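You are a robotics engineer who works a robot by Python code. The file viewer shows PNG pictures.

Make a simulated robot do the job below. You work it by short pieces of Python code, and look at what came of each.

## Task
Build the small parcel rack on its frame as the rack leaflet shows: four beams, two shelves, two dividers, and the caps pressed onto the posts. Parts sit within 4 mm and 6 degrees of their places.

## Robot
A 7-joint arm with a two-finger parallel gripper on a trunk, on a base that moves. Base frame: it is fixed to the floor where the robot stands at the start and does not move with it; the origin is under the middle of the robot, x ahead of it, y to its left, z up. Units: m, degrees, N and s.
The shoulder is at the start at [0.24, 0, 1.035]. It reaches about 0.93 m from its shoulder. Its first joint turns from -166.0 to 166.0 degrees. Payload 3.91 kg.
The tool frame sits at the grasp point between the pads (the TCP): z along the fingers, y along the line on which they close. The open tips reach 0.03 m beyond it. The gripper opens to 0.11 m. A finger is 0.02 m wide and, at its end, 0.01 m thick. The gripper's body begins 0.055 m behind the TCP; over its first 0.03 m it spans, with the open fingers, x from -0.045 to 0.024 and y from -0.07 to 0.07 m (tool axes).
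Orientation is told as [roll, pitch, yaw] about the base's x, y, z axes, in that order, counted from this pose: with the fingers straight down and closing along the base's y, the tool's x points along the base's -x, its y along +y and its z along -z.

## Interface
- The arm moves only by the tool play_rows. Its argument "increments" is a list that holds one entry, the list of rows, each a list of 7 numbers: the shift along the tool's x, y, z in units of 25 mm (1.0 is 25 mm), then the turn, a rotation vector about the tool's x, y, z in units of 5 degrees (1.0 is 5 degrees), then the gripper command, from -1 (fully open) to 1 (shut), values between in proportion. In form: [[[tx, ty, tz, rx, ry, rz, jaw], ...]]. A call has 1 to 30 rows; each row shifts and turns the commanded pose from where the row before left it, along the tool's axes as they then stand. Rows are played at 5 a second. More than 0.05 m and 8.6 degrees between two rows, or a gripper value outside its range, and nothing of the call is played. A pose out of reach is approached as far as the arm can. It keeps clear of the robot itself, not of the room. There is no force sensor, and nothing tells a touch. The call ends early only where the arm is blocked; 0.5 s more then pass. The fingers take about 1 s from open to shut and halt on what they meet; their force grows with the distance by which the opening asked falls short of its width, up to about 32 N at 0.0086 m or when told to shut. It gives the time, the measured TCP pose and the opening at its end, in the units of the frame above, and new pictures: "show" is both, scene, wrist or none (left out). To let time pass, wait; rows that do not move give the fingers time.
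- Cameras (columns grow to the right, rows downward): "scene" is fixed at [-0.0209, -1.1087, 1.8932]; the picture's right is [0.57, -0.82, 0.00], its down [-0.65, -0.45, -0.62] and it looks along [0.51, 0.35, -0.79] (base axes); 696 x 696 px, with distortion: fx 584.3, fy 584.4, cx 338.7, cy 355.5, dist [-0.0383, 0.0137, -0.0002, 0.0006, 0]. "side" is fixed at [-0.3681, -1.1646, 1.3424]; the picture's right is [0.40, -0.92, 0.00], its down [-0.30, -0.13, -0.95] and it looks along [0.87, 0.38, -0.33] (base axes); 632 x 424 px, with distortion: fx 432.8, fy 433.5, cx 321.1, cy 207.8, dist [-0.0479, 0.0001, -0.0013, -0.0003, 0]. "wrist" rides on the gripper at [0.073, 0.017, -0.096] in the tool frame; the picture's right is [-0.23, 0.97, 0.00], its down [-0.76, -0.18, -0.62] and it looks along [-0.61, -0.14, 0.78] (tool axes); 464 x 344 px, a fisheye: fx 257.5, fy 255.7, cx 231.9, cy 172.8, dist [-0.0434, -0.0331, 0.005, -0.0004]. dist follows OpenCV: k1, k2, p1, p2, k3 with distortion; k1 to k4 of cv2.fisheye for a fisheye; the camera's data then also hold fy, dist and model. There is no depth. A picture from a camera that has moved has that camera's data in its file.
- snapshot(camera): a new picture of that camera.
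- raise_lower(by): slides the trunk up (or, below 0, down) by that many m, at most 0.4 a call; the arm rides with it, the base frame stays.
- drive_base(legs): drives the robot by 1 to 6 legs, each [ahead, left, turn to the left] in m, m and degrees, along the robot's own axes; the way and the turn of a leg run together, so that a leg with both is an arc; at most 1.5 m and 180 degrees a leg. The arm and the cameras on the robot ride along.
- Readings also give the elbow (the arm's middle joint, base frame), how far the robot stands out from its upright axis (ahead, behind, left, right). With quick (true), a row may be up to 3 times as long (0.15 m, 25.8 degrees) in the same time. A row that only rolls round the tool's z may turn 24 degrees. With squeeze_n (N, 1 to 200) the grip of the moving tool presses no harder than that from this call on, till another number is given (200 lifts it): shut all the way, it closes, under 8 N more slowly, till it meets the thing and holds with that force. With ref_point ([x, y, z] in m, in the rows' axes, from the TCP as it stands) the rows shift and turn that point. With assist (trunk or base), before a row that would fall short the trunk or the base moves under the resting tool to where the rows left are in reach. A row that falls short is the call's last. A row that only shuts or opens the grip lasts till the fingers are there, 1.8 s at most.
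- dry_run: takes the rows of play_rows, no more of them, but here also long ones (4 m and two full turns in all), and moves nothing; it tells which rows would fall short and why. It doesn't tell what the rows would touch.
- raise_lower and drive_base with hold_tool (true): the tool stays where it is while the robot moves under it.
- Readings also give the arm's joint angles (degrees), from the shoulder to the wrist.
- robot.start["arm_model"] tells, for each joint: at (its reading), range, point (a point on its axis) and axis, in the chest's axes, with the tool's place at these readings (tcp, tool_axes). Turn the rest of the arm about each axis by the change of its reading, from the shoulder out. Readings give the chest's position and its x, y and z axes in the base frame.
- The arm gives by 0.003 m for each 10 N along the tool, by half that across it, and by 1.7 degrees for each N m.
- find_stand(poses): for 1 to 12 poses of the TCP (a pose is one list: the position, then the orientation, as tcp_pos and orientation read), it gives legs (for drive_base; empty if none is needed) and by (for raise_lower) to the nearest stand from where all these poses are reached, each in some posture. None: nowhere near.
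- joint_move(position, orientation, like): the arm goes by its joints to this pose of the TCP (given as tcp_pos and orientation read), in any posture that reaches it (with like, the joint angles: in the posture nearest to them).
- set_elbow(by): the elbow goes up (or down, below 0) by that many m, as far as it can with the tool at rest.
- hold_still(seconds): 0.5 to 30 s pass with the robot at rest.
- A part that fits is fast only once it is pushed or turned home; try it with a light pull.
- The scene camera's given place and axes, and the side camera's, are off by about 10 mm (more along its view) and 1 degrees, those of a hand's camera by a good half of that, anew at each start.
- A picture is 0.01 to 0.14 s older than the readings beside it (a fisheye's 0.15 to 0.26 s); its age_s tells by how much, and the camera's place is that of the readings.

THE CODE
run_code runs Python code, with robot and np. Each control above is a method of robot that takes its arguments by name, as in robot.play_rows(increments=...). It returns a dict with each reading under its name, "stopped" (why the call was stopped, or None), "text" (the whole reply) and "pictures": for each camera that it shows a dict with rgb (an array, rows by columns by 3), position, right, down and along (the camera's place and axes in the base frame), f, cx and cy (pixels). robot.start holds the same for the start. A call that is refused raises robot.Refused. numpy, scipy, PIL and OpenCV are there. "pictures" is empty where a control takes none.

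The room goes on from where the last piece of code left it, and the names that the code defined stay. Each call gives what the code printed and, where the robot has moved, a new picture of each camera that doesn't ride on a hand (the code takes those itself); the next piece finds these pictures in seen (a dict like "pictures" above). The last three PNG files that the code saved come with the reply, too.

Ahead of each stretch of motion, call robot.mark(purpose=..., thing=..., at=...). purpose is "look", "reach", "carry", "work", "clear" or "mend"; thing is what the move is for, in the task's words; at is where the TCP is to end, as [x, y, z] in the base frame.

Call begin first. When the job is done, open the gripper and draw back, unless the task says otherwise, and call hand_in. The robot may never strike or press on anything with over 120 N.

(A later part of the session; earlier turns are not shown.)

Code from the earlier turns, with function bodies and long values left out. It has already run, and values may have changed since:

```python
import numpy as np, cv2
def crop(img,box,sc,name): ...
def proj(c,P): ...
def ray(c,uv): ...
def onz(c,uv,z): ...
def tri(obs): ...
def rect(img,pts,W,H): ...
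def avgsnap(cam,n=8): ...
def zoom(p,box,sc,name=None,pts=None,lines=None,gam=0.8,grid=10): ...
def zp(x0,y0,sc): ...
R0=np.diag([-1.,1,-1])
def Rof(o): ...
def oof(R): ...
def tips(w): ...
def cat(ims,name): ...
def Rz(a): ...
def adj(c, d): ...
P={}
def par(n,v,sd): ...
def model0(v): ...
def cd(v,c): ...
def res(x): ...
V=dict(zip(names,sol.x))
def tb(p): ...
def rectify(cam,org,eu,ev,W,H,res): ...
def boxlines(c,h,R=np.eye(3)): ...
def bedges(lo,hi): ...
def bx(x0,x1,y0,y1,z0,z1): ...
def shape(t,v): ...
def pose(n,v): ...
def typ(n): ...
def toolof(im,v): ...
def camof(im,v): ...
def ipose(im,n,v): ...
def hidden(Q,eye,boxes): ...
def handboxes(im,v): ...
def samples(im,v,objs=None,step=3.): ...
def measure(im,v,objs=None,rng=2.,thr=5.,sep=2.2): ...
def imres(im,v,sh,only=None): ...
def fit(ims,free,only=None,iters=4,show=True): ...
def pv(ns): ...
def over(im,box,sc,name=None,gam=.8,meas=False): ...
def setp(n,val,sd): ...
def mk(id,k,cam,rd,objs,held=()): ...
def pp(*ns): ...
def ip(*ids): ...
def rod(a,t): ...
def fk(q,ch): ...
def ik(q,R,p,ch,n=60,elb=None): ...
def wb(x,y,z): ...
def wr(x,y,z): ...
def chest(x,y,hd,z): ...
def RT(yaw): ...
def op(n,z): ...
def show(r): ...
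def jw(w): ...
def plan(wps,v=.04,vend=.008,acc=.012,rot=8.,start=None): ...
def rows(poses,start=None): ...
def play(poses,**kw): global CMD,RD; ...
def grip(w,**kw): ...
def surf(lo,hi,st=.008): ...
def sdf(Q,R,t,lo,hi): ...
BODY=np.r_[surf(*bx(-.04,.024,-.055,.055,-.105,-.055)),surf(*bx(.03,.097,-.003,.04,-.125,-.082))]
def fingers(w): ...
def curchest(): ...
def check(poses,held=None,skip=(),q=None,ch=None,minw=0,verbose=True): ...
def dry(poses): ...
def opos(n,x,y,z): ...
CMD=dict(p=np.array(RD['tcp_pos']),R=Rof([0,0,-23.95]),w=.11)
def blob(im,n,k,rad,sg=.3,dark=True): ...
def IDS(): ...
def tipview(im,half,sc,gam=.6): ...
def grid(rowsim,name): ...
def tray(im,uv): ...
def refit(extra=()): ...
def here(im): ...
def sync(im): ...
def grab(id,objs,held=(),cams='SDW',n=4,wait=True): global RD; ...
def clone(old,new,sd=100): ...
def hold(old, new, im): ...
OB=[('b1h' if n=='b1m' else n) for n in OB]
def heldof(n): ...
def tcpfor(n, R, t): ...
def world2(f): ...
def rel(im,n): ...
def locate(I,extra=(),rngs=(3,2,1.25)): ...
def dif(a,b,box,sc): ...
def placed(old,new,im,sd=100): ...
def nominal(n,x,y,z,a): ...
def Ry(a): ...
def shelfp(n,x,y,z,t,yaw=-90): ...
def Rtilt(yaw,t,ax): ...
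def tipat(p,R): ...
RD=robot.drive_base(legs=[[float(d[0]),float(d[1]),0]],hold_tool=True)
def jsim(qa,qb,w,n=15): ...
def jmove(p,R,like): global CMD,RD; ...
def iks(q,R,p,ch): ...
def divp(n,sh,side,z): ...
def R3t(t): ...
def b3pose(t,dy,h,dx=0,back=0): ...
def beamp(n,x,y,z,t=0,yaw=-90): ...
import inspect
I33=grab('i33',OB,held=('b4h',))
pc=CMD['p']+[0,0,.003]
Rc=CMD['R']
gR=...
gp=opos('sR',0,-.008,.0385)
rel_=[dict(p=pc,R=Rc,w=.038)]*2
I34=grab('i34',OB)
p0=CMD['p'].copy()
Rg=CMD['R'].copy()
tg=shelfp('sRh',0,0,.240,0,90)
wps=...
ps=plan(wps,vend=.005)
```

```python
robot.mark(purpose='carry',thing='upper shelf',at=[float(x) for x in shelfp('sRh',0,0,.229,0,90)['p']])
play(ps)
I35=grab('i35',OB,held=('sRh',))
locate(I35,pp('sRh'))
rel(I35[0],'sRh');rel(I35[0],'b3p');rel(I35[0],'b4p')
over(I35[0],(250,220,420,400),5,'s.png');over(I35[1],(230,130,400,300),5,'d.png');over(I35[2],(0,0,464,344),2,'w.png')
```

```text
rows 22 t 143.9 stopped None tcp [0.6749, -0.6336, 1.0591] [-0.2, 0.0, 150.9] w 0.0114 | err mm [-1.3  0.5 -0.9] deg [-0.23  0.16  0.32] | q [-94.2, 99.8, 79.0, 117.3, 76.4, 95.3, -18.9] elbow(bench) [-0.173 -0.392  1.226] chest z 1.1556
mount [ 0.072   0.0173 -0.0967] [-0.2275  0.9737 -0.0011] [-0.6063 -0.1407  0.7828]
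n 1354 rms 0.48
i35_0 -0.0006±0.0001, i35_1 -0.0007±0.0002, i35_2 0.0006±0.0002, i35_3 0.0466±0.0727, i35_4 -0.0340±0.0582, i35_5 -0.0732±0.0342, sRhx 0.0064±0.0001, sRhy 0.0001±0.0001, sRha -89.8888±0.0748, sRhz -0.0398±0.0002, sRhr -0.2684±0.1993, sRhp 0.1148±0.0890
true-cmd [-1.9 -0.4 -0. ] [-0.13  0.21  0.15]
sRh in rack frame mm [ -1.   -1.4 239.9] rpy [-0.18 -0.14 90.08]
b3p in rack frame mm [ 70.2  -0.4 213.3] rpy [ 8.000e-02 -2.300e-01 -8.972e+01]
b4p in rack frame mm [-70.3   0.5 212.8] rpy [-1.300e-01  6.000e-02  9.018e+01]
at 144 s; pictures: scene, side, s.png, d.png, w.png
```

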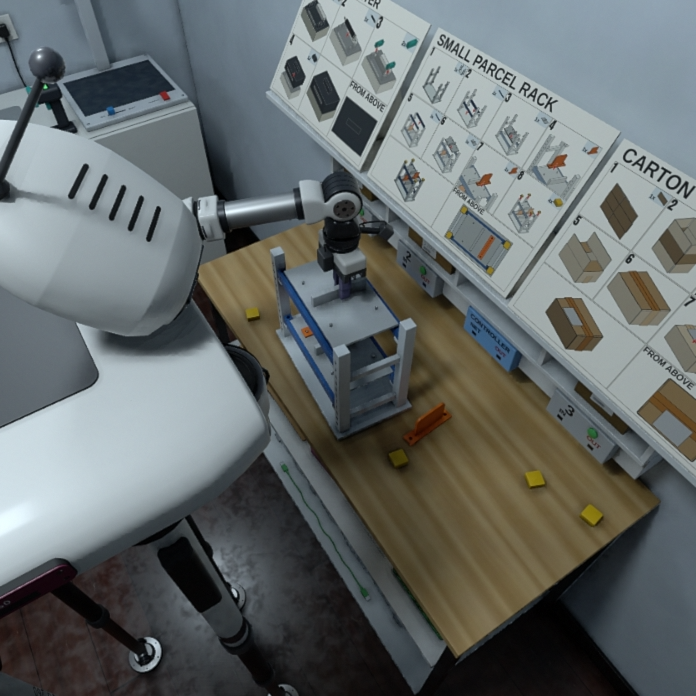

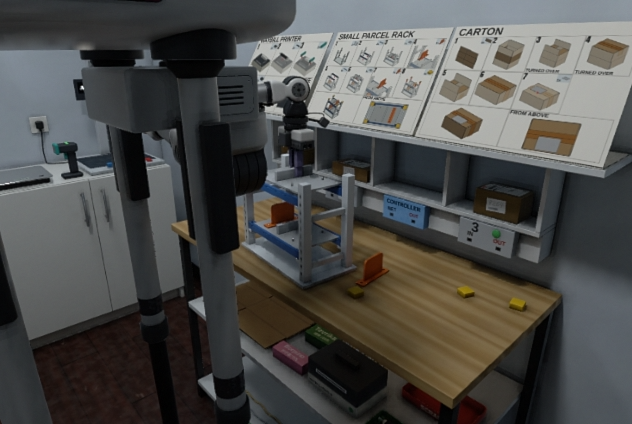

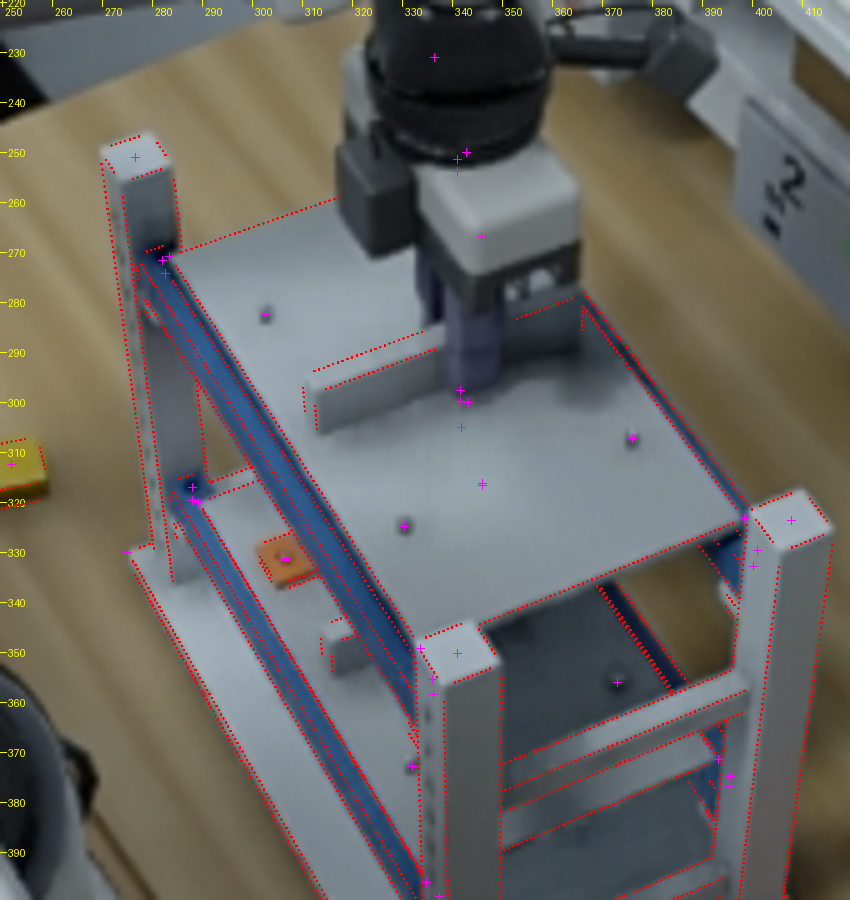

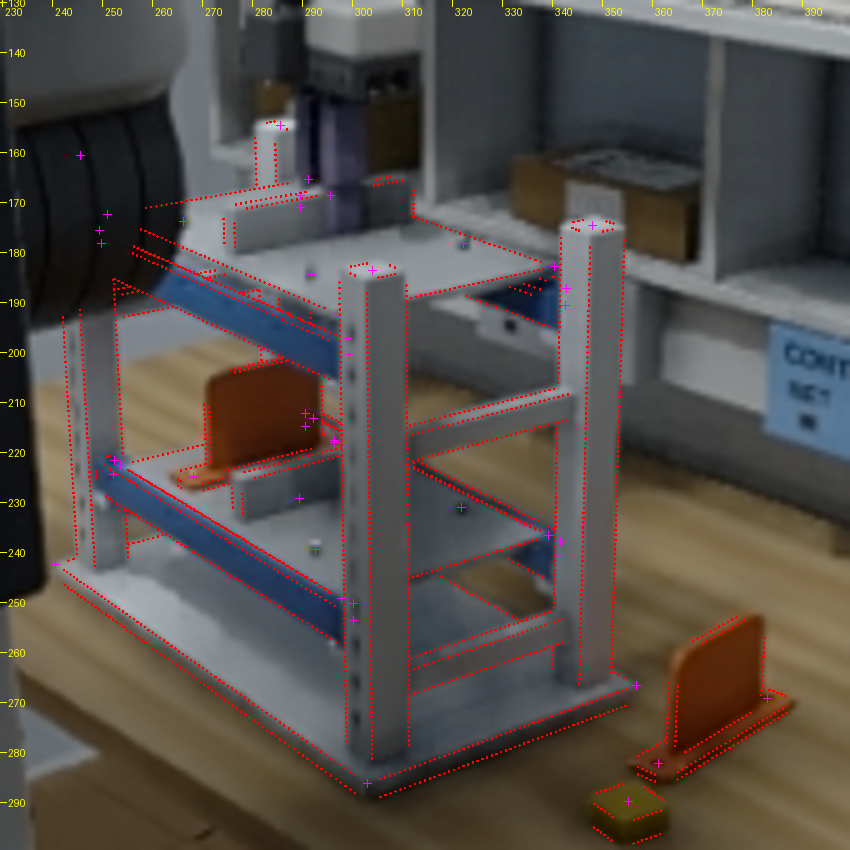

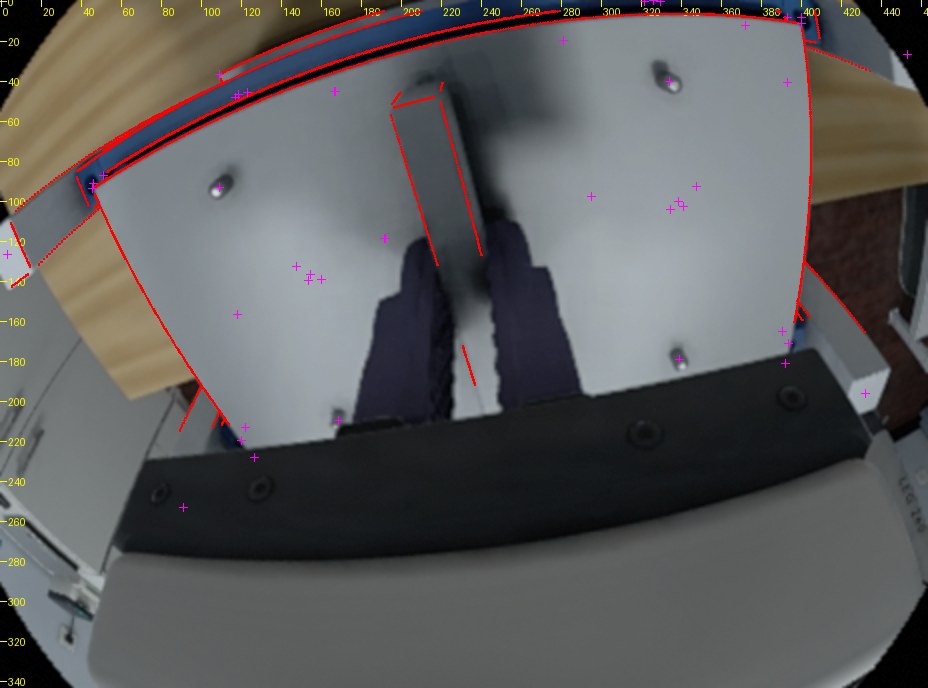

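```python
sync(I35[0])
ps=plan([dict(shelfp('sRh',-.0010,0,.2375,1.4,90),r=.001),shelfp('sRh',-.0010,0,.2327,2.2,90)],v=.004,vend=.002,acc=.002)
print(len(ps));play(ps)
I36=grab('i36',OB,held=('sRh',))
locate(I36,pp('sRh'))
rel(I36[0],'sRh')
over(I36[0],(250,220,420,400),5,'s.png');over(I36[2],(0,0,464,220),2,'w.png')
```

```text
sync [-1.9 -0.4 -0. ] [-0.13  0.21  0.15]
3
rows 3 t 145.4 stopped None tcp [0.6783, -0.6334, 1.0516] [-0.1, -2.6, 150.7] w 0.0114 | err mm [ 1.8  0.6 -0.8] deg [0.06 0.12 0.05] | q [-92.6, 100.0, 80.7, 115.7, 76.2, 96.4, -18.7] elbow(bench) [-0.162 -0.396  1.23 ] chest z 1.1556
mount [ 0.0717  0.017  -0.0977] [-0.2265  0.974  -0.0012] [-0.6076 -0.1403  0.7818]
n 1405 rms 0.44
i36_0 -0.0011±0.0001, i36_1 -0.0004±0.0002, i36_2 0.0003±0.0001, i36_3 0.0533±0.0692, i36_4 0.0033±0.0579, i36_5 0.0565±0.0326, sRhx 0.0067±0.0001, sRhy 0.0002±0.0001, sRha -89.8967±0.0774, sRhz -0.0398±0.0002, sRhr -0.1110±0.2173, sRhp 0.0232±0.0903
true-cmd [ 0.6  0.2 -0.5] [0.11 0.12 0.11]
sRh in rack frame mm [ -1.1   0.3 232.2] rpy [ 2.52 -0.13 90.1 ]
at 146 s; pictures: scene, side, s.png, w.png
```

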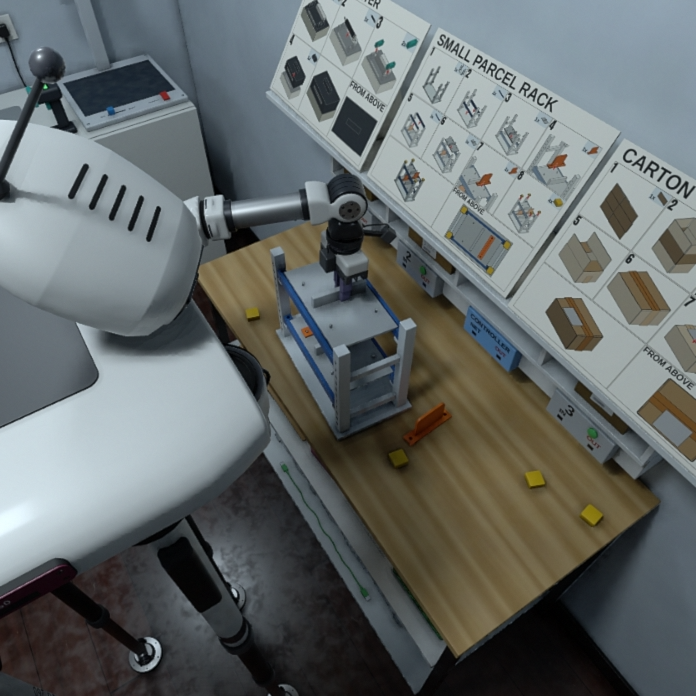

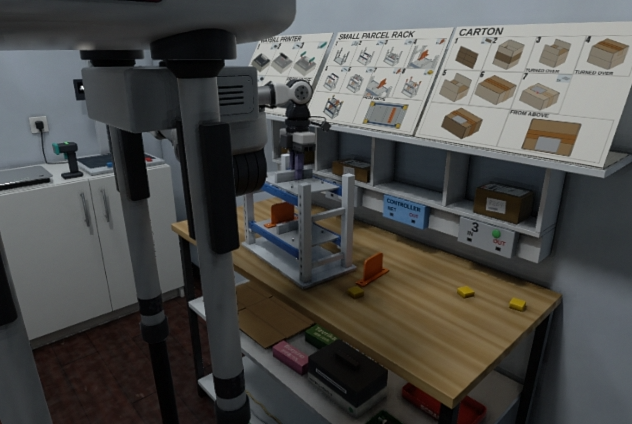

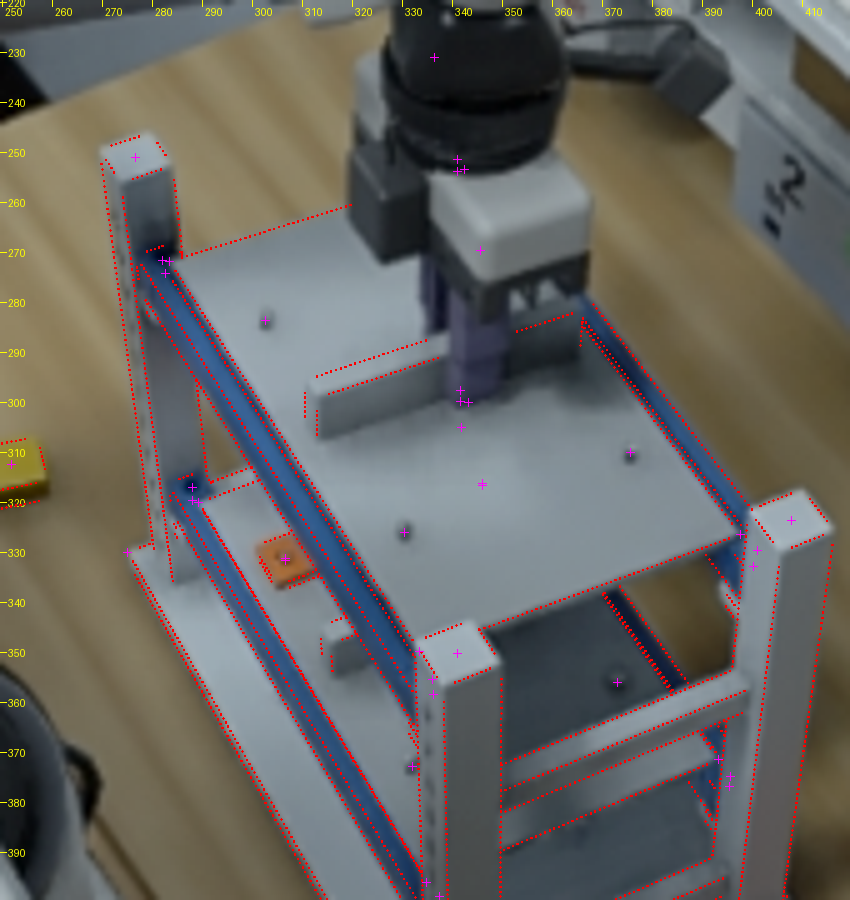

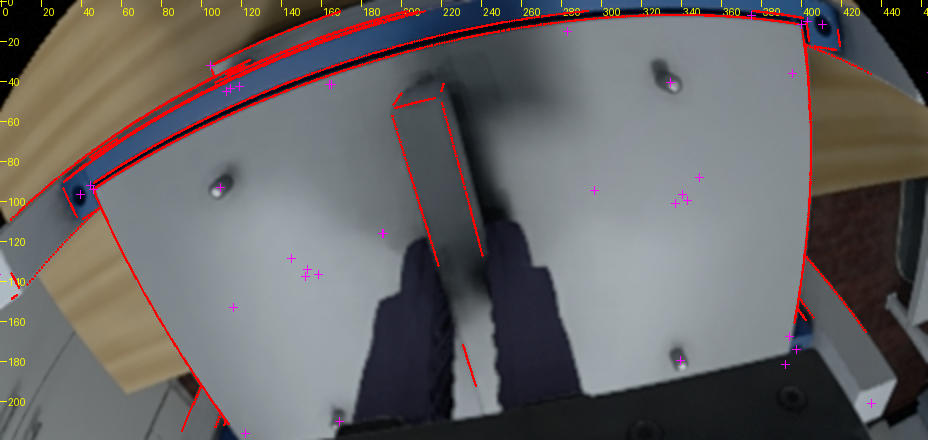

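```python
sync(I36[0])
ps=[shelfp('sRh',.0000,0,.2326,2.1,90),shelfp('sRh',.0007,0,.2324,1.9,90),shelfp('sRh',.0007,0,.2311,1.1,90),shelfp('sRh',.0006,0,.2292,.3,90),shelfp('sRh',.0005,0,.2265,0,90)]
play(ps)
I37=grab('i37',OB,held=('sRh',))
locate(I37,pp('sRh'))
rel(I37[0],'sRh')
over(I37[0],(250,220,420,400),5,'s.png');over(I37[1],(230,130,400,300),5,'d.png');over(I37[2],(0,0,464,220),2,'w.png')
```

```text
sync [ 0.6  0.2 -0.5] [0.11 0.12 0.11]
rows 5 t 147.2 stopped None tcp [0.6775, -0.6321, 1.0491] [0.0, 0.1, 150.7] w 0.0114 | err mm [0.7 1.8 2.6] deg [-0.12 -0.17  0.05] | q [-94.0, 99.0, 80.3, 117.2, 77.6, 94.4, -18.7] elbow(bench) [-0.174 -0.392  1.217] chest z 1.1558
mount [ 0.0738  0.0182 -0.0969] [-0.2277  0.9737  0.0012] [-0.6063 -0.1428  0.7822]
n 1170 rms 0.46
i37_0 -0.0008±0.0001, i37_1 -0.0018±0.0002, i37_2 0.0001±0.0001, i37_3 0.0997±0.0690, i37_4 -0.0192±0.0589, i37_5 -0.0202±0.0344, sRhx 0.0069±0.0003, sRhy 0.0002±0.0001, sRha -89.8684±0.1786, sRhz -0.0397±0.0002, sRhr -0.1329±0.2379, sRhp -0.0641±0.1028
true-cmd [-0.  -0.1  2.7] [-0.02 -0.19  0.03]
sRh in rack frame mm [  0.5  -0.  229.2] rpy [-0.2  -0.16 90.05]
at 148 s; pictures: scene, side, s.png, d.png, w.png
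```

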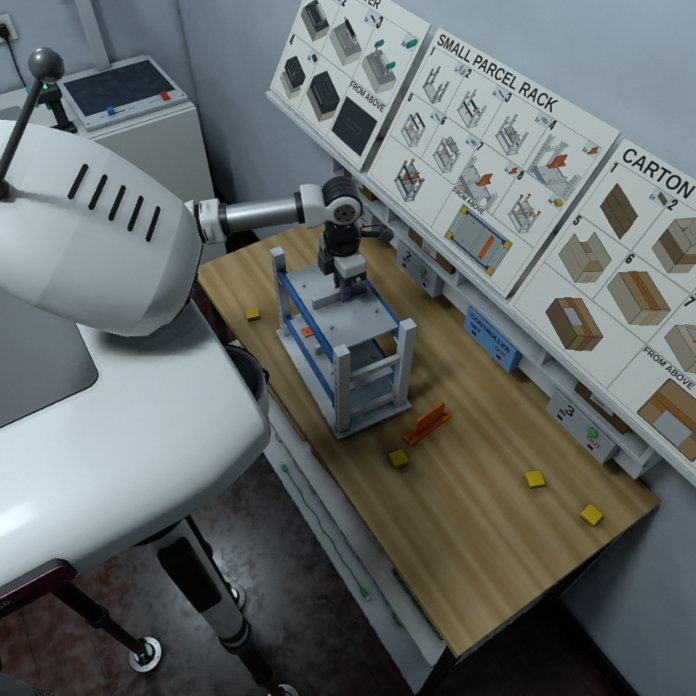

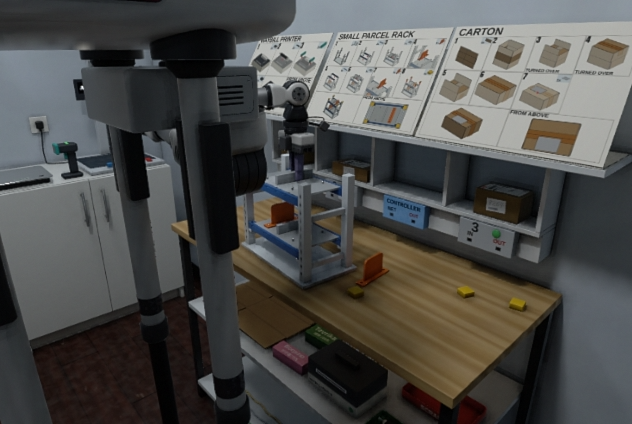

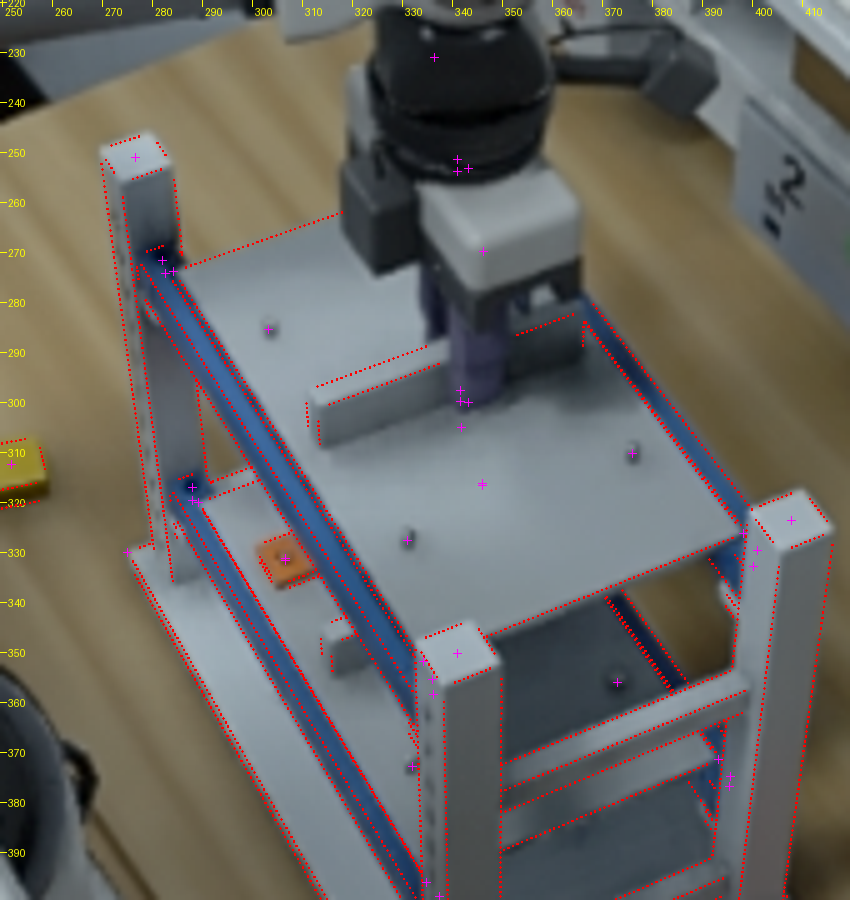

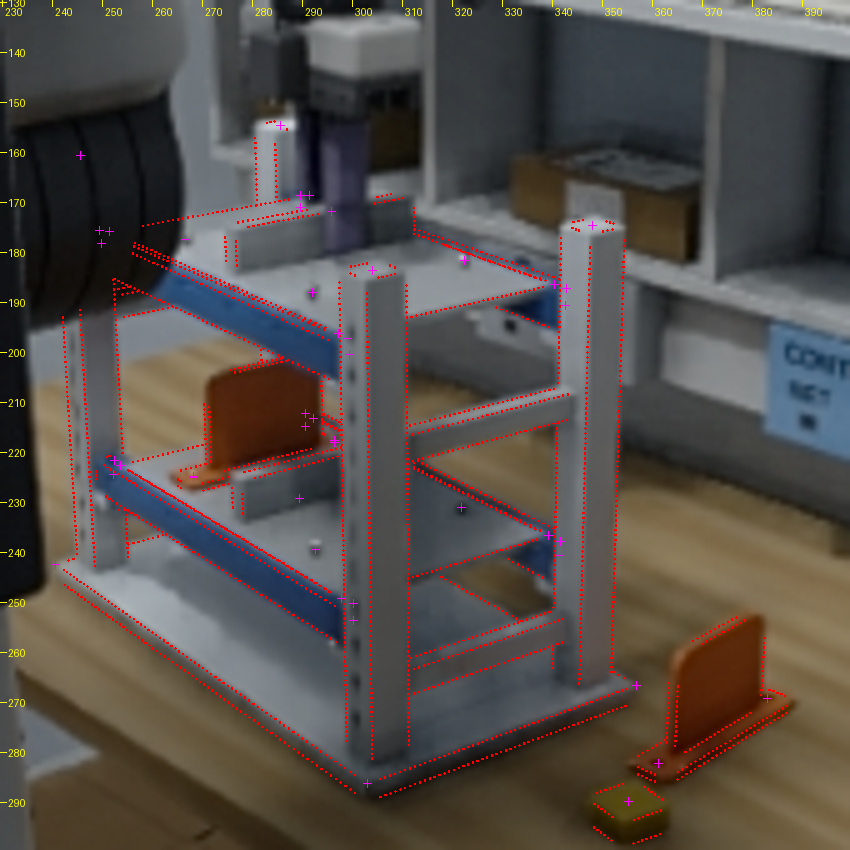

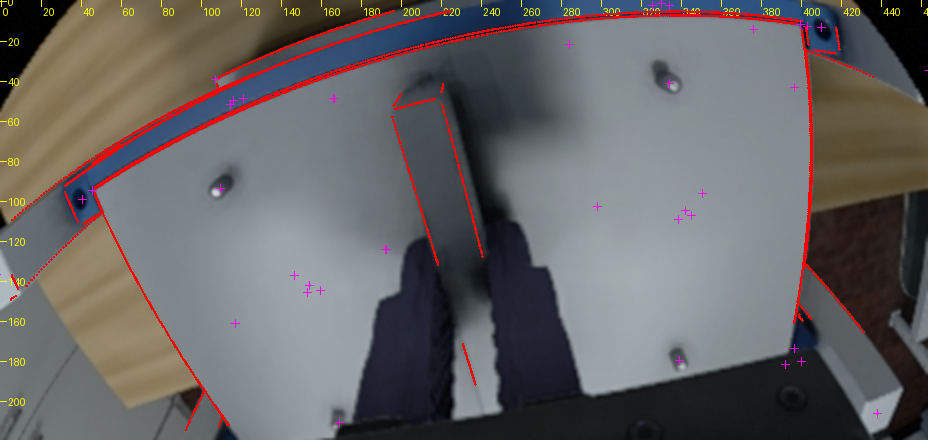

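```python
placed('sRh','sRp',I37[0])
print(tb(opos('d1',0,0,0)), np.array(RD['chest position']), RD['trunk travel left (down, up)'])
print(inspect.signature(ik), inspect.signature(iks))
print({k:(np.array(v).min(0).round(3),np.array(v).max(0).round(3)) for k,v in BODY.items()} if isinstance(BODY,dict) else BODY)
q0=np.array(RD['joint angles'])
for psi in (161.2,-18.8):
  for t in (0,8,16,24):
    for elb in (1.16,1.22,1.28,1.33):
        R=Rtilt(psi,t,V['d1a']);p=opos('d1',0,0,.070)
        qs=np.array([-35,90,110,120,100,70,-90 if psi>0 else 85.])
        try:
            q=ik(qs,R,p,curchest(),elb=elb)
        except Exception as e:
            print('err',e);continue
        if isinstance(q,tuple): q=q[0]
        print(psi,t,elb,end=' ');check([dict(p=p,R=R,w=.032)],q=q,skip=('d1',))
```

```text
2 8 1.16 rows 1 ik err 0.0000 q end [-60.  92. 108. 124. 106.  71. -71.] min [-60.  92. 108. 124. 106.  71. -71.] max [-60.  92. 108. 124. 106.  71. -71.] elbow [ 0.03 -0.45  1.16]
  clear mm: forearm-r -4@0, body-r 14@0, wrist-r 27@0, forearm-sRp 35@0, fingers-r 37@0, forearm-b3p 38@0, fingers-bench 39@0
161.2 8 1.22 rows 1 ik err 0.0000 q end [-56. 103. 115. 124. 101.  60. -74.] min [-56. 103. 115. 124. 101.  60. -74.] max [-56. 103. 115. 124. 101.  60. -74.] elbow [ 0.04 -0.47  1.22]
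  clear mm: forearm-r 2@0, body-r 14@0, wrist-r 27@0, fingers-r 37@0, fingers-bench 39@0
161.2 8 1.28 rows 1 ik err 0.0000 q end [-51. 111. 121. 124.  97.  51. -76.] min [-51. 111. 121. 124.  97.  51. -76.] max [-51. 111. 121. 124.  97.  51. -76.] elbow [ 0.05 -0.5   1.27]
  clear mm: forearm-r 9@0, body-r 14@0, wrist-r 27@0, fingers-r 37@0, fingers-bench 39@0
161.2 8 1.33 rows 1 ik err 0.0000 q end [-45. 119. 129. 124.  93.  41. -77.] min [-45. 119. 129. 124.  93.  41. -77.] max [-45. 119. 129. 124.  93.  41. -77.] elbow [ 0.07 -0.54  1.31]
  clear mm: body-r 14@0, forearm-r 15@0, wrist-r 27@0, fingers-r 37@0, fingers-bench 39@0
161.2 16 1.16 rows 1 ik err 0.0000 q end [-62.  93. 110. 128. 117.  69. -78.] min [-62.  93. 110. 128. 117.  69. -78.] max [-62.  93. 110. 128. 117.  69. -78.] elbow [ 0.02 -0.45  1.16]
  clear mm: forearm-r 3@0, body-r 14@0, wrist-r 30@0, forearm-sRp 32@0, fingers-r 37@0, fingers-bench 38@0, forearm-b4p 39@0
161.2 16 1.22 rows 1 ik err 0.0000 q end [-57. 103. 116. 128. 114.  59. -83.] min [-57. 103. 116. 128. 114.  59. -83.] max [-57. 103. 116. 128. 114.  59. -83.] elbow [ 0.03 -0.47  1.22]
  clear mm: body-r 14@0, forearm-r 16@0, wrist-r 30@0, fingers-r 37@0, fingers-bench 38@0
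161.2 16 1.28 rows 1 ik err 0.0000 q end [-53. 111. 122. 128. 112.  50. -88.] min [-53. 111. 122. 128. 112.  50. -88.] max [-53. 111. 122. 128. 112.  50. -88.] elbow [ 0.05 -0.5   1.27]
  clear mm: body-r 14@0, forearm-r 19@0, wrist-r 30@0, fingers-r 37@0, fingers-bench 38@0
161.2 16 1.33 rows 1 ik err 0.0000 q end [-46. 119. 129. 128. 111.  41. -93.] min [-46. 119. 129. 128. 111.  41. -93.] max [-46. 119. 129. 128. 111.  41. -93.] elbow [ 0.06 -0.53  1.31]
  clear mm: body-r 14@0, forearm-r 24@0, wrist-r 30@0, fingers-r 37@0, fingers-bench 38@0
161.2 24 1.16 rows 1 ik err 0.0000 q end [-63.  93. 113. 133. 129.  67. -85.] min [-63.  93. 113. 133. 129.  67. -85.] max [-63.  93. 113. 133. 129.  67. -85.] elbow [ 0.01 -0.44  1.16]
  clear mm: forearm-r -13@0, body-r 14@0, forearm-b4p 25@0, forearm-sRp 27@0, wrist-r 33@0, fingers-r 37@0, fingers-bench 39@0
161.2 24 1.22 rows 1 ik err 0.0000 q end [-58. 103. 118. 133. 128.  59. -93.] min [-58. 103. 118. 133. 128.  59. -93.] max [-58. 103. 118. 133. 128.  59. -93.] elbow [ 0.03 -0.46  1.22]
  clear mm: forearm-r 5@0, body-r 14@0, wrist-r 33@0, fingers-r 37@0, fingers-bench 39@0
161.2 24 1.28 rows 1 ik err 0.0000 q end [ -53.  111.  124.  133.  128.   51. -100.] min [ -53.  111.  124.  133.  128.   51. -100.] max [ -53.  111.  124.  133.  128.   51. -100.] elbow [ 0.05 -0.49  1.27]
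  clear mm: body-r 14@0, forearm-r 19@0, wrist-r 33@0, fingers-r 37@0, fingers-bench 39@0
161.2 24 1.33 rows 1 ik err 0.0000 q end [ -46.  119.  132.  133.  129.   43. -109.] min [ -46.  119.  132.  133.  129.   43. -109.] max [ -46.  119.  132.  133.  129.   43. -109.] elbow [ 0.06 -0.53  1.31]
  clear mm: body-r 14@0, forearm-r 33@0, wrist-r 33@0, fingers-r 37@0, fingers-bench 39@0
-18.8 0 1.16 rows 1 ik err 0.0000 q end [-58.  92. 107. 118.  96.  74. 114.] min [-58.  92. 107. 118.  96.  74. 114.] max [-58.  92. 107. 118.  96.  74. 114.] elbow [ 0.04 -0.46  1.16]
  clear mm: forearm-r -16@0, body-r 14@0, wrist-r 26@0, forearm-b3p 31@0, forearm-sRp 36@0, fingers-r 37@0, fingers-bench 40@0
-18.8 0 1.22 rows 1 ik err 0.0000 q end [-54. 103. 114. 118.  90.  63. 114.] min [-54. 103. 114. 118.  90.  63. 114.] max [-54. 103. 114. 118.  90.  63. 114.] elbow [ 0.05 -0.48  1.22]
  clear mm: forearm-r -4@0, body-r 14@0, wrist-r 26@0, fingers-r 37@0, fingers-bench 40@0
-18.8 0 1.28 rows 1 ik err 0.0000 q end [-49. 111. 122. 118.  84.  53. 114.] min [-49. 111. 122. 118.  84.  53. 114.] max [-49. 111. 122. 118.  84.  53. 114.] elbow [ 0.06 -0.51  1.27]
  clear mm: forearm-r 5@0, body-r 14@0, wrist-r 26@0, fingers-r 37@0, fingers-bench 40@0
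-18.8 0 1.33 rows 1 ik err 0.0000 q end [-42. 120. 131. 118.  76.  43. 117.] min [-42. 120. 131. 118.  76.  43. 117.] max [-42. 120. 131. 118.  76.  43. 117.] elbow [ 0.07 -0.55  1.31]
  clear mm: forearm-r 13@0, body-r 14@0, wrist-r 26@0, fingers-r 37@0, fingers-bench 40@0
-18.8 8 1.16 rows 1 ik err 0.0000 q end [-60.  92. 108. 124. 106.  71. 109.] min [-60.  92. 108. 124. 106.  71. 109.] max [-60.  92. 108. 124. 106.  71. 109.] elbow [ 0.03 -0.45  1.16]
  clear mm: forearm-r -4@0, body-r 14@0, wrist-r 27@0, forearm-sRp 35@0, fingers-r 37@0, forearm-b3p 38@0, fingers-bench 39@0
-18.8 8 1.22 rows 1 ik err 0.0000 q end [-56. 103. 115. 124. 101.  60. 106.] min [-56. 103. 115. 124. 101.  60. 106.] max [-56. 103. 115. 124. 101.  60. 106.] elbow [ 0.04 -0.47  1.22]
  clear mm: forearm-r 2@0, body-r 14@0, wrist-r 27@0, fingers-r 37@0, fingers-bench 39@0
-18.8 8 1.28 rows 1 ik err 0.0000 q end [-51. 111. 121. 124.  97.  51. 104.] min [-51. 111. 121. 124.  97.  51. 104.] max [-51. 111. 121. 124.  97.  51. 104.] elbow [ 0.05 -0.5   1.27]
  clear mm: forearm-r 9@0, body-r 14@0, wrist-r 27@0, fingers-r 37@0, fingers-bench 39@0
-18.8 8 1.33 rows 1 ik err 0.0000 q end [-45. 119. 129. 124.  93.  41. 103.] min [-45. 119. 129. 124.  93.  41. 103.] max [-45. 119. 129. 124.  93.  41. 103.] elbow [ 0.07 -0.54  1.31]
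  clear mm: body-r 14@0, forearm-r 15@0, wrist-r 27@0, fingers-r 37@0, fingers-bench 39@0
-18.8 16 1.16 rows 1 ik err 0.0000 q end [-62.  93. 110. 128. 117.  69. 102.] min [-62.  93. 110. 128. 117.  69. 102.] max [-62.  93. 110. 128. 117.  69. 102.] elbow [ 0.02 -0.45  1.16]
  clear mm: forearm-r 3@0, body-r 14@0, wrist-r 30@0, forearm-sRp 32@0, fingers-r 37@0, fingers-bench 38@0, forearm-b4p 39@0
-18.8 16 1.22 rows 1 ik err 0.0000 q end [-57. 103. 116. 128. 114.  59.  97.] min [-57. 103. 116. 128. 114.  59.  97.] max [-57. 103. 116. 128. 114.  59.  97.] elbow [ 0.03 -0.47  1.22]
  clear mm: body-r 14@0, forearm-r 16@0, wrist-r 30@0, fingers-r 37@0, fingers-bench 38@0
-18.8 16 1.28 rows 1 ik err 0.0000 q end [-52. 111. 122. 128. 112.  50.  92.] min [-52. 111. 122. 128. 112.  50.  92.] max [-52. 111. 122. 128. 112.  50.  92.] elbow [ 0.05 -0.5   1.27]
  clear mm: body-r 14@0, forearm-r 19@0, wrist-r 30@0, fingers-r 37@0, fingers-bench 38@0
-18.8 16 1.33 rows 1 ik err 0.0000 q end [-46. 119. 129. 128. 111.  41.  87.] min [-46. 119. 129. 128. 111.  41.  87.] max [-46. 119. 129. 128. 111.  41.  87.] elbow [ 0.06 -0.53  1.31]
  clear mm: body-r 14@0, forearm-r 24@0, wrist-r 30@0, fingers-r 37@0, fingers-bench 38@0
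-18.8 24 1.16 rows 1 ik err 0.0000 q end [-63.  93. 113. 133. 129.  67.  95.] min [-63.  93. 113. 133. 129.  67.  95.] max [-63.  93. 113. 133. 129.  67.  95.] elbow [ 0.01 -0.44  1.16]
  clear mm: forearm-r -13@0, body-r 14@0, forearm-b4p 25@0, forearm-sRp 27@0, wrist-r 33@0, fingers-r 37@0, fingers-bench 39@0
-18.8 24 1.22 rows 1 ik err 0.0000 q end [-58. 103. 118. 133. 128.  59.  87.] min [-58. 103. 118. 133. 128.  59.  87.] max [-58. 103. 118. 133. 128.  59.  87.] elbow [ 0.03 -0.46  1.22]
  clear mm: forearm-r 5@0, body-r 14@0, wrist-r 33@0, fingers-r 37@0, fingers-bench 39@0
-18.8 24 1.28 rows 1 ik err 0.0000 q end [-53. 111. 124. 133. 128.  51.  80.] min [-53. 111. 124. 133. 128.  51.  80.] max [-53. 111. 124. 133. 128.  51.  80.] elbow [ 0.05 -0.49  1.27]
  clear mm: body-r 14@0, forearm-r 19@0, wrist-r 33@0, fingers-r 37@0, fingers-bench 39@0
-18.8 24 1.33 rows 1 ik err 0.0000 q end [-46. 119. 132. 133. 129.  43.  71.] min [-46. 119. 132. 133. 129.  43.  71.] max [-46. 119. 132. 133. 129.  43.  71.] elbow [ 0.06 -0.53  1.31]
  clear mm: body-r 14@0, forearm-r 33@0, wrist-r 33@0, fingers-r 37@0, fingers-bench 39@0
at 148 s; pictures: none, as the robot has not moved
```

```python
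print([j['range'] for j in robot.start['arm_model']['joints']] if 'joints' in robot.start['arm_model'] else robot.start['arm_model'].keys())
def ikq(qs,R,p,elb):
    q=ik(np.array(qs,float),R,p,curchest(),elb=elb)
    return q[0] if isinstance(q,tuple) else q
pc=CMD['p']+[0,0,.003];Rc=CMD['R']
for t in (14,18):
    gR=Rtilt(V['d1a']+180,t,V['d1a']);G=tipat(opos('d1',0.003,0,.041),gR);G['w']=.032
    A=dict(p=wr(.03,-.255,.325),R=gR,w=.032)
    ps=plan([dict(p=pc+[0,0,.075],R=Rc,w=.032,r=.035),dict(p=wr(.015,-.13,.34),R=Rtilt(156,t/2,V['d1a']),w=.032,r=.05),A],start=dict(p=pc,R=Rc,w=.032))
    print('t',t);o=check(ps,skip=('sRp',))
    qa=o if isinstance(o,np.ndarray) else None
    print(type(o))
    B=dict(p=G['p']+[0,0,.045],R=gR,w=.032)
    for elb in (1.31,1.34):
        qb=ikq([-50,111,122,128,112,50,-88],gR,B['p'],elb);print('qb',qb.round(0))
        check(plan([G],start=B,v=.015,vend=.005),q=qb,skip=('d1',))
```

```text
dict_keys(['at', 'range', 'point', 'axis', 'slides', 'tcp', 'tool_axes'])
t 14
rows 11 ik err 0.0000 q end [-71. 111.  69. 136.  74.  84. -74.] min [-94. 100.  69. 115.  68.  84. -74.] max [-71. 111.  79. 136.  76.  99. -18.] elbow [-0.05 -0.45  1.3 ]
  clear mm: fingers-r 40@7
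<class 'numpy.ndarray'>
qb [-55. 118. 117. 130. 100.  49. -82.]
rows 4 ik err 0.0000 q end [-54. 108. 119. 128. 110.  53. -84.] min [-56. 108. 115. 128. 104.  53. -84.] max [-54. 112. 119. 130. 110.  54. -82.] elbow [ 0.04 -0.48  1.25]
  clear mm: body-r 14@0, forearm-r 17@3, wrist-r 30@0, fingers-r 37@0, fingers-bench 39@3, body-b3p 39@0
qb [-51. 124. 122. 130.  98.  43. -83.]
rows 4 ik err 0.0000 q end [-54. 109. 120. 128. 109.  52. -85.] min [-55. 109. 118. 128. 102.  48. -85.] max [-53. 118. 120. 130. 109.  52. -83.] elbow [ 0.05 -0.49  1.26]
  clear mm: body-r 14@0, forearm-r 18@3, wrist-r 30@0, fingers-r 37@0, fingers-bench 39@3, body-b3p 39@0
t 18
rows 11 ik err 0.0000 q end [-72. 111.  68. 139.  77.  83. -76.] min [-94. 100.  68. 115.  69.  82. -76.] max [-72. 111.  79. 139.  77.  99. -18.] elbow [-0.05 -0.44  1.3 ]
  clear mm: fingers-r 39@7
<class 'numpy.ndarray'>
qb [-55. 118. 118. 133. 108.  49. -88.]
rows 4 ik err 0.0000 q end [-55. 108. 120. 131. 117.  54. -90.] min [-57. 108. 116. 131. 111.  54. -90.] max [-55. 112. 120. 132. 117.  54. -87.] elbow [ 0.04 -0.48  1.25]
  clear mm: body-r 14@0, forearm-r 24@3, wrist-r 32@0, fingers-r 37@0, fingers-bench 38@3
qb [-51. 124. 123. 133. 107.  42. -91.]
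rows 4 ik err 0.0000 q end [-54. 109. 121. 131. 117.  52. -90.] min [-55. 109. 119. 131. 110.  48. -90.] max [-54. 117. 121. 132. 117.  52. -89.] elbow [ 0.04 -0.49  1.26]
  clear mm: body-r 14@0, forearm-r 26@3, wrist-r 32@0, fingers-r 37@0, fingers-bench 38@3
at 148 s; pictures: none, as the robot has not moved
```

```python
print(robot.start['arm_model']['range'])
t=18
gR=Rtilt(V['d1a']+180,t,V['d1a']);G=tipat(opos('d1',0.003,0,.041),gR);G['w']=.032
B=dict(p=G['p']+[0,0,.045],R=gR,w=.032)
qb=ikq([-50,111,122,128,112,50,-88],gR,B['p'],1.32)
Rr,tr=pose('r',V)
for ax,ay,az,ta_ in ((.03,-.255,.325,18),(.06,-.255,.31,12),(.07,-.25,.29,12),(.08,-.26,.26,14)):
    A=dict(p=wr(ax,ay,az),R=Rtilt(V['d1a']+180,ta_,V['d1a']),w=.032)
    ps=plan([dict(p=pc+[0,0,.075],R=Rc,w=.032,r=.035),dict(p=wr(.03,-.20,.345),R=Rtilt(158,ta_*.7,V['d1a']),w=.032,r=.05),A],start=dict(p=pc,R=Rc,w=.032))
    print('A',ax,ay,az);qa=check(ps,skip=('sRp',))
    js=jsim(qa,qb,.032)
    print(np.array([Rr.T@(j['p']-tr) for j in js])[::2].round(3).tolist())
    worst=[]
    for s,j in zip(np.linspace(0,1,15),js):
        if round(s*14)%2==0: check([j],q=qa+(qb-qa)*s,skip=())
```

```text
. 111.  68. 139.  78.  83. -76.] max [-72. 111.  68. 139.  78.  83. -76.] elbow [-0.05 -0.44  1.3 ]
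  clear mm: 
rows 1 ik err 0.0000 q end [-70. 111.  75. 138.  82.  79. -78.] min [-70. 111.  75. 138.  82.  79. -78.] max [-70. 111.  75. 138.  82.  79. -78.] elbow [-0.03 -0.45  1.29]
  clear mm: 
rows 1 ik err 0.0000 q end [-67. 111.  82. 137.  87.  75. -80.] min [-67. 111.  82. 137.  87.  75. -80.] max [-67. 111.  82. 137.  87.  75. -80.] elbow [-0.02 -0.46  1.29]
  clear mm: 
rows 1 ik err 0.0000 q end [-65. 111.  89. 136.  92.  71. -82.] min [-65. 111.  89. 136.  92.  71. -82.] max [-65. 111.  89. 136.  92.  71. -82.] elbow [-0.01 -0.46  1.29]
  clear mm: body-ledge 32@0
rows 1 ik err 0.0000 q end [-62. 112.  95. 135.  96.  67. -83.] min [-62. 112.  95. 135.  96.  67. -83.] max [-62. 112.  95. 135.  96.  67. -83.] elbow [ 0.   -0.47  1.29]
  clear mm: body-ledge 33@0
rows 1 ik err 0.0000 q end [-61. 112. 102. 134. 101.  62. -84.] min [-61. 112. 102. 134. 101.  62. -84.] max [-61. 112. 102. 134. 101.  62. -84.] elbow [ 0.01 -0.47  1.29]
  clear mm: body-r 35@0
rows 1 ik err 0.0000 q end [-59. 113. 108. 133. 105.  58. -86.] min [-59. 113. 108. 133. 105.  58. -86.] max [-59. 113. 108. 133. 105.  58. -86.] elbow [ 0.02 -0.48  1.29]
  clear mm: body-r 26@0
rows 1 ik err 0.0000 q end [-57. 115. 115. 133. 109.  52. -87.] min [-57. 115. 115. 133. 109.  52. -87.] max [-57. 115. 115. 133. 109.  52. -87.] elbow [ 0.03 -0.49  1.29]
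  clear mm: body-r 14@0, fingers-d1 23@0, wrist-r 32@0, fingers-r 37@0
A 0.06 -0.255 0.31
rows 11 ik err 0.0000 q end [-67. 111.  75. 131.  76.  83. -72.] min [-94. 100.  69. 115.  67.  83. -72.] max [-67. 111.  78. 131.  76.  99. -18.] elbow [-0.02 -0.46  1.29]
  clear mm: fingers-r 40@7
[[0.06, -0.255, 0.31], [0.074, -0.257, 0.28], [0.085, -0.257, 0.25], [0.092, -0.255, 0.22], [0.097, -0.251, 0.192], [0.098, -0.246, 0.164], [0.097, -0.239, 0.139], [0.092, -0.23, 0.115]]
rows 1 ik err 0.0000 q end [-67. 111.  75. 131.  76.  83. -72.] min [-67. 111.  75. 131.  76.  83. -72.] max [-67. 111.  75. 131.  76.  83. -72.] elbow [-0.02 -0.46  1.29]
  clear mm: 
rows 1 ik err 0.0000 q end [-65. 111.  81. 131.  81.  79. -75.] min [-65. 111.  81. 131.  81.  79. -75.] max [-65. 111.  81. 131.  81.  79. -75.] elbow [-0.01 -0.46  1.29]
  clear mm: body-ledge 22@0, body-leaflets 31@0
rows 1 ik err 0.0000 q end [-63. 111.  86. 132.  86.  75. -77.] min [-63. 111.  86. 132.  86.  75. -77.] max [-63. 111.  86. 132.  86.  75. -77.] elbow [-0.   -0.47  1.29]
  clear mm: body-ledge 13@0, body-leaflets 28@0
rows 1 ik err 0.0000 q end [-62. 111.  92. 132.  91.  71. -79.] min [-62. 111.  92. 132.  91.  71. -79.] max [-62. 111.  92. 132.  91.  71. -79.] elbow [ 0.01 -0.47  1.29]
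  clear mm: body-ledge 15@0, body-leaflets 31@0, body-r 40@0
rows 1 ik err 0.0000 q end [-60. 112.  98. 132.  96.  67. -81.] min [-60. 112.  98. 132.  96.  67. -81.] max [-60. 112.  98. 132.  96.  67. -81.] elbow [ 0.01 -0.47  1.28]
  clear mm: body-ledge 22@0, body-r 36@0
rows 1 ik err 0.0000 q end [-59. 112. 103. 132. 100.  62. -83.] min [-59. 112. 103. 132. 100.  62. -83.] max [-59. 112. 103. 132. 100.  62. -83.] elbow [ 0.02 -0.48  1.28]
  clear mm: body-r 31@0
rows 1 ik err 0.0000 q end [-58. 113. 109. 132. 105.  58. -85.] min [-58. 113. 109. 132. 105.  58. -85.] max [-58. 113. 109. 132. 105.  58. -85.] elbow [ 0.02 -0.48  1.29]
  clear mm: body-r 24@0
rows 1 ik err 0.0000 q end [-57. 115. 115. 133. 109.  52. -87.] min [-57. 115. 115. 133. 109.  52. -87.] max [-57. 115. 115. 133. 109.  52. -87.] elbow [ 0.03 -0.49  1.29]
  clear mm: body-r 14@0, fingers-d1 23@0, wrist-r 32@0, fingers-r 37@0
A 0.07 -0.25 0.29
rows 11 ik err 0.0000 q end [-67. 111.  79. 131.  78.  80. -71.] min [-94. 100.  69. 115.  67.  80. -71.] max [-67. 111.  79. 131.  78.  99. -18.] elbow [-0.02 -0.46  1.29]
  clear mm: body-ledge 25@10, body-leaflets 35@10, fingers-r 35@7
[[0.07, -0.25, 0.29], [0.081, -0.252, 0.262], [0.089, -0.252, 0.235], [0.095, -0.25, 0.209], [0.098, -0.247, 0.183], [0.099, -0.243, 0.159], [0.096, -0.237, 0.136], [0.092, -0.23, 0.115]]
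rows 1 ik err 0.0000 q end [-67. 111.  79. 131.  78.  80. -71.] min [-67. 111.  79. 131.  78.  80. -71.] max [-67. 111.  79. 131.  78.  80. -71.] elbow [-0.02 -0.46  1.29]
  clear mm: body-ledge 25@0, body-leaflets 35@0
rows 1 ik err 0.0000 q end [-65. 111.  84. 131.  83.  77. -74.] min [-65. 111.  84. 131.  83.  77. -74.] max [-65. 111.  84. 131.  83.  77. -74.] elbow [-0.01 -0.46  1.29]
  clear mm: body-ledge 15@0, body-leaflets 27@0
rows 1 ik err 0.0000 q end [-63. 111.  89. 131.  88.  73. -76.] min [-63. 111.  89. 131.  88.  73. -76.] max [-63. 111.  89. 131.  88.  73. -76.] elbow [-0.   -0.47  1.29]
  clear mm: body-ledge 12@0, body-leaflets 27@0
rows 1 ik err 0.0000 q end [-62. 111.  94. 132.  92.  69. -79.] min [-62. 111.  94. 132.  92.  69. -79.] max [-62. 111.  94. 132.  92.  69. -79.] elbow [ 0.01 -0.47  1.29]
  clear mm: body-ledge 15@0, body-leaflets 35@0, body-r 35@0
rows 1 ik err 0.0000 q end [-60. 112.  99. 132.  97.  66. -81.] min [-60. 112.  99. 132.  97.  66. -81.] max [-60. 112.  99. 132.  97.  66. -81.] elbow [ 0.01 -0.47  1.28]
  clear mm: body-ledge 28@0, body-r 33@0
rows 1 ik err 0.0000 q end [-59. 112. 105. 132. 101.  62. -83.] min [-59. 112. 105. 132. 101.  62. -83.] max [-59. 112. 105. 132. 101.  62. -83.] elbow [ 0.02 -0.48  1.28]
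  clear mm: body-r 28@0
rows 1 ik err 0.0000 q end [-58. 113. 110. 132. 105.  57. -85.] min [-58. 113. 110. 132. 105.  57. -85.] max [-58. 113. 110. 132. 105.  57. -85.] elbow [ 0.02 -0.48  1.29]
  clear mm: body-r 22@0, wrist-r 40@0
rows 1 ik err 0.0000 q end [-57. 115. 115. 133. 109.  52. -87.] min [-57. 115. 115. 133. 109.  52. -87.] max [-57. 115. 115. 133. 109.  52. -87.] elbow [ 0.03 -0.49  1.29]
  clear mm: body-r 14@0, fingers-d1 23@0, wrist-r 32@0, fingers-r 37@0
A 0.08 -0.26 0.26
rows 12 ik err 0.0000 q end [-64. 111.  84. 132.  84.  76. -75.] min [-94. 100.  68. 115.  68.  76. -75.] max [-64. 111.  84. 132.  84.  99. -18.] elbow [-0.   -0.46  1.29]
  clear mm: body-ledge 19@11, body-leaflets 31@11, fingers-r 34@7
[[0.08, -0.26, 0.26], [0.087, -0.26, 0.237], [0.092, -0.258, 0.214], [0.096, -0.255, 0.192], [0.097, -0.251, 0.171], [0.097, -0.245, 0.151], [0.095, -0.238, 0.132], [0.092, -0.23, 0.115]]
rows 1 ik err 0.0000 q end [-64. 111.  84. 132.  84.  76. -75.] min [-64. 111.  84. 132.  84.  76. -75.] max [-64. 111.  84. 132.  84.  76. -75.] elbow [-0.   -0.46  1.29]
  clear mm: body-ledge 19@0, body-leaflets 31@0
rows 1 ik err 0.0000 q end [-63. 111.  89. 132.  88.  73. -77.] min [-63. 111.  89. 132.  88.  73. -77.] max [-63. 111.  89. 132.  88.  73. -77.] elbow [ 0.   -0.47  1.29]
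  clear mm: body-ledge 16@0, body-leaflets 31@0
rows 1 ik err 0.0000 q end [-61. 111.  93. 132.  92.  70. -79.] min [-61. 111.  93. 132.  92.  70. -79.] max [-61. 111.  93. 132.  92.  70. -79.] elbow [ 0.01 -0.47  1.28]
  clear mm: body-ledge 18@0, body-leaflets 35@0
rows 1 ik err 0.0000 q end [-60. 111.  97. 132.  96.  67. -81.] min [-60. 111.  97. 132.  96.  67. -81.] max [-60. 111.  97. 132.  96.  67. -81.] elbow [ 0.01 -0.47  1.28]
  clear mm: body-ledge 23@0
rows 1 ik err 0.0000 q end [-59. 112. 102. 132.  99.  64. -82.] min [-59. 112. 102. 132.  99.  64. -82.] max [-59. 112. 102. 132.  99.  64. -82.] elbow [ 0.02 -0.48  1.28]
  clear mm: body-r 36@0, body-ledge 39@0
rows 1 ik err 0.0000 q end [-59. 112. 106. 132. 103.  60. -84.] min [-59. 112. 106. 132. 103.  60. -84.] max [-59. 112. 106. 132. 103.  60. -84.] elbow [ 0.02 -0.48  1.28]
  clear mm: body-r 30@0
rows 1 ik err 0.0000 q end [-58. 113. 111. 133. 106.  57. -85.] min [-58. 113. 111. 133. 106.  57. -85.] max [-58. 113. 111. 133. 106.  57. -85.] elbow [ 0.02 -0.48  1.29]
  clear mm: body-r 23@0, fingers-d1 37@0
rows 1 ik err 0.0000 q end [-57. 115. 115. 133. 109.  52. -87.] min [-57. 115. 115. 133. 109.  52. -87.] max [-57. 115. 115. 133. 109.  52. -87.] elbow [ 0.03 -0.49  1.29]
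  clear mm: body-r 14@0, fingers-d1 23@0, wrist-r 32@0, fingers-r 37@0
at 148 s; pictures: none, as the robot has not moved
```

```python
print(robot.start['arm_model']['range'],qb.round(1))
A=dict(p=wr(.03,-.255,.325),R=gR,w=.032)
ps=plan([dict(p=pc+[0,0,.075],R=Rc,w=.032,r=.035),dict(p=wr(.02,-.17,.345),R=Rtilt(158,12,V['d1a']),w=.032,r=.05),A],start=dict(p=pc,R=Rc,w=.032))
qa=check(ps,skip=('sRp',))
rel_=[dict(p=pc,R=Rc,w=.032)];dry(rel_+ps)
robot.mark(purpose='clear',thing='upper shelf',at=[float(x) for x in pc+[0,0,.075]])
play(rel_)
robot.mark(purpose='reach',thing='upper divider',at=[float(x) for x in G['p']])
play(ps)
qa=np.array(RD['joint angles'])
for s,j in zip(np.linspace(0,1,15),jsim(qa,qb,.032)):
    if round(s*14)%2==0: check([j],q=qa+(qb-qa)*s,skip=())
```

```text
[[-164.0, 164.0], [-66.0, 124.0], [-147.0, 147.0], [2.0, 147.0], [-164.0, 164.0], [-115.0, 115.0], [-172.0, 172.0]] [-54.  119.8 119.1 132.6 107.9  46.8 -89.2]
rows 11 ik err 0.0000 q end [-72. 111.  68. 139.  77.  83. -76.] min [-94. 100.  67. 115.  69.  83. -76.] max [-72. 111.  79. 139.  77.  99. -18.] elbow [-0.05 -0.44  1.3 ]
  clear mm: 
dry: every row is in reach
rows 1 t 148.7 stopped None tcp [0.6771, -0.6339, 1.0506] [0.0, 0.1, 150.7] w 0.0319 | err mm [ 0.3 -0.   1.1] deg [-0.12 -0.17  0.05] | q [-94.0, 99.1, 80.1, 117.2, 77.4, 94.4, -18.7] elbow(bench) [-0.174 -0.392  1.217] chest z 1.1557
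rows 11 t 151.4 stopped None tcp [0.5709, -0.8687, 1.1027] [-0.1, 17.9, 161.4] w 0.0319 | err mm [-1.  -1.  -2.5] deg [0.12 0.06 0.2 ] | q [-71.4, 109.6, 67.7, 138.9, 78.3, 84.8, -76.9] elbow(bench) [-0.046 -0.441  1.288] chest z 1.1531
rows 1 ik err 0.0000 q end [-71. 110.  68. 139.  78.  85. -77.] min [-71. 110.  68. 139.  78.  85. -77.] max [-71. 110.  68. 139.  78.  85. -77.] elbow [-0.04 -0.44  1.29]
  clear mm: 
rows 1 ik err 0.0000 q end [-69. 111.  75. 138.  83.  79. -79.] min [-69. 111.  75. 138.  83.  79. -79.] max [-69. 111.  75. 138.  83.  79. -79.] elbow [-0.03 -0.45  1.29]
  clear mm: 
rows 1 ik err 0.0000 q end [-66. 111.  82. 137.  87.  75. -80.] min [-66. 111.  82. 137.  87.  75. -80.] max [-66. 111.  82. 137.  87.  75. -80.] elbow [-0.02 -0.46  1.29]
  clear mm: 
rows 1 ik err 0.0000 q end [-64. 111.  89. 136.  92.  71. -82.] min [-64. 111.  89. 136.  92.  71. -82.] max [-64. 111.  89. 136.  92.  71. -82.] elbow [-0.   -0.46  1.28]
  clear mm: body-ledge 32@0
rows 1 ik err 0.0000 q end [-62. 112.  95. 135.  97.  67. -83.] min [-62. 112.  95. 135.  97.  67. -83.] max [-62. 112.  95. 135.  97.  67. -83.] elbow [ 0.01 -0.47  1.28]
  clear mm: body-ledge 34@0
rows 1 ik err 0.0000 q end [-60. 112. 102. 134. 101.  63. -85.] min [-60. 112. 102. 134. 101.  63. -85.] max [-60. 112. 102. 134. 101.  63. -85.] elbow [ 0.02 -0.47  1.28]
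  clear mm: body-r 36@0
rows 1 ik err 0.0000 q end [-59. 113. 108. 134. 105.  58. -86.] min [-59. 113. 108. 134. 105.  58. -86.] max [-59. 113. 108. 134. 105.  58. -86.] elbow [ 0.02 -0.48  1.28]
  clear mm: body-r 27@0
rows 1 ik err 0.0000 q end [-57. 115. 115. 133. 109.  52. -87.] min [-57. 115. 115. 133. 109.  52. -87.] max [-57. 115. 115. 133. 109.  52. -87.] elbow [ 0.03 -0.49  1.29]
  clear mm: body-r 13@0, fingers-d1 20@0, wrist-r 31@0, fingers-r 36@0, body-b3p 40@0
at 151 s; pictures: scene, side
```

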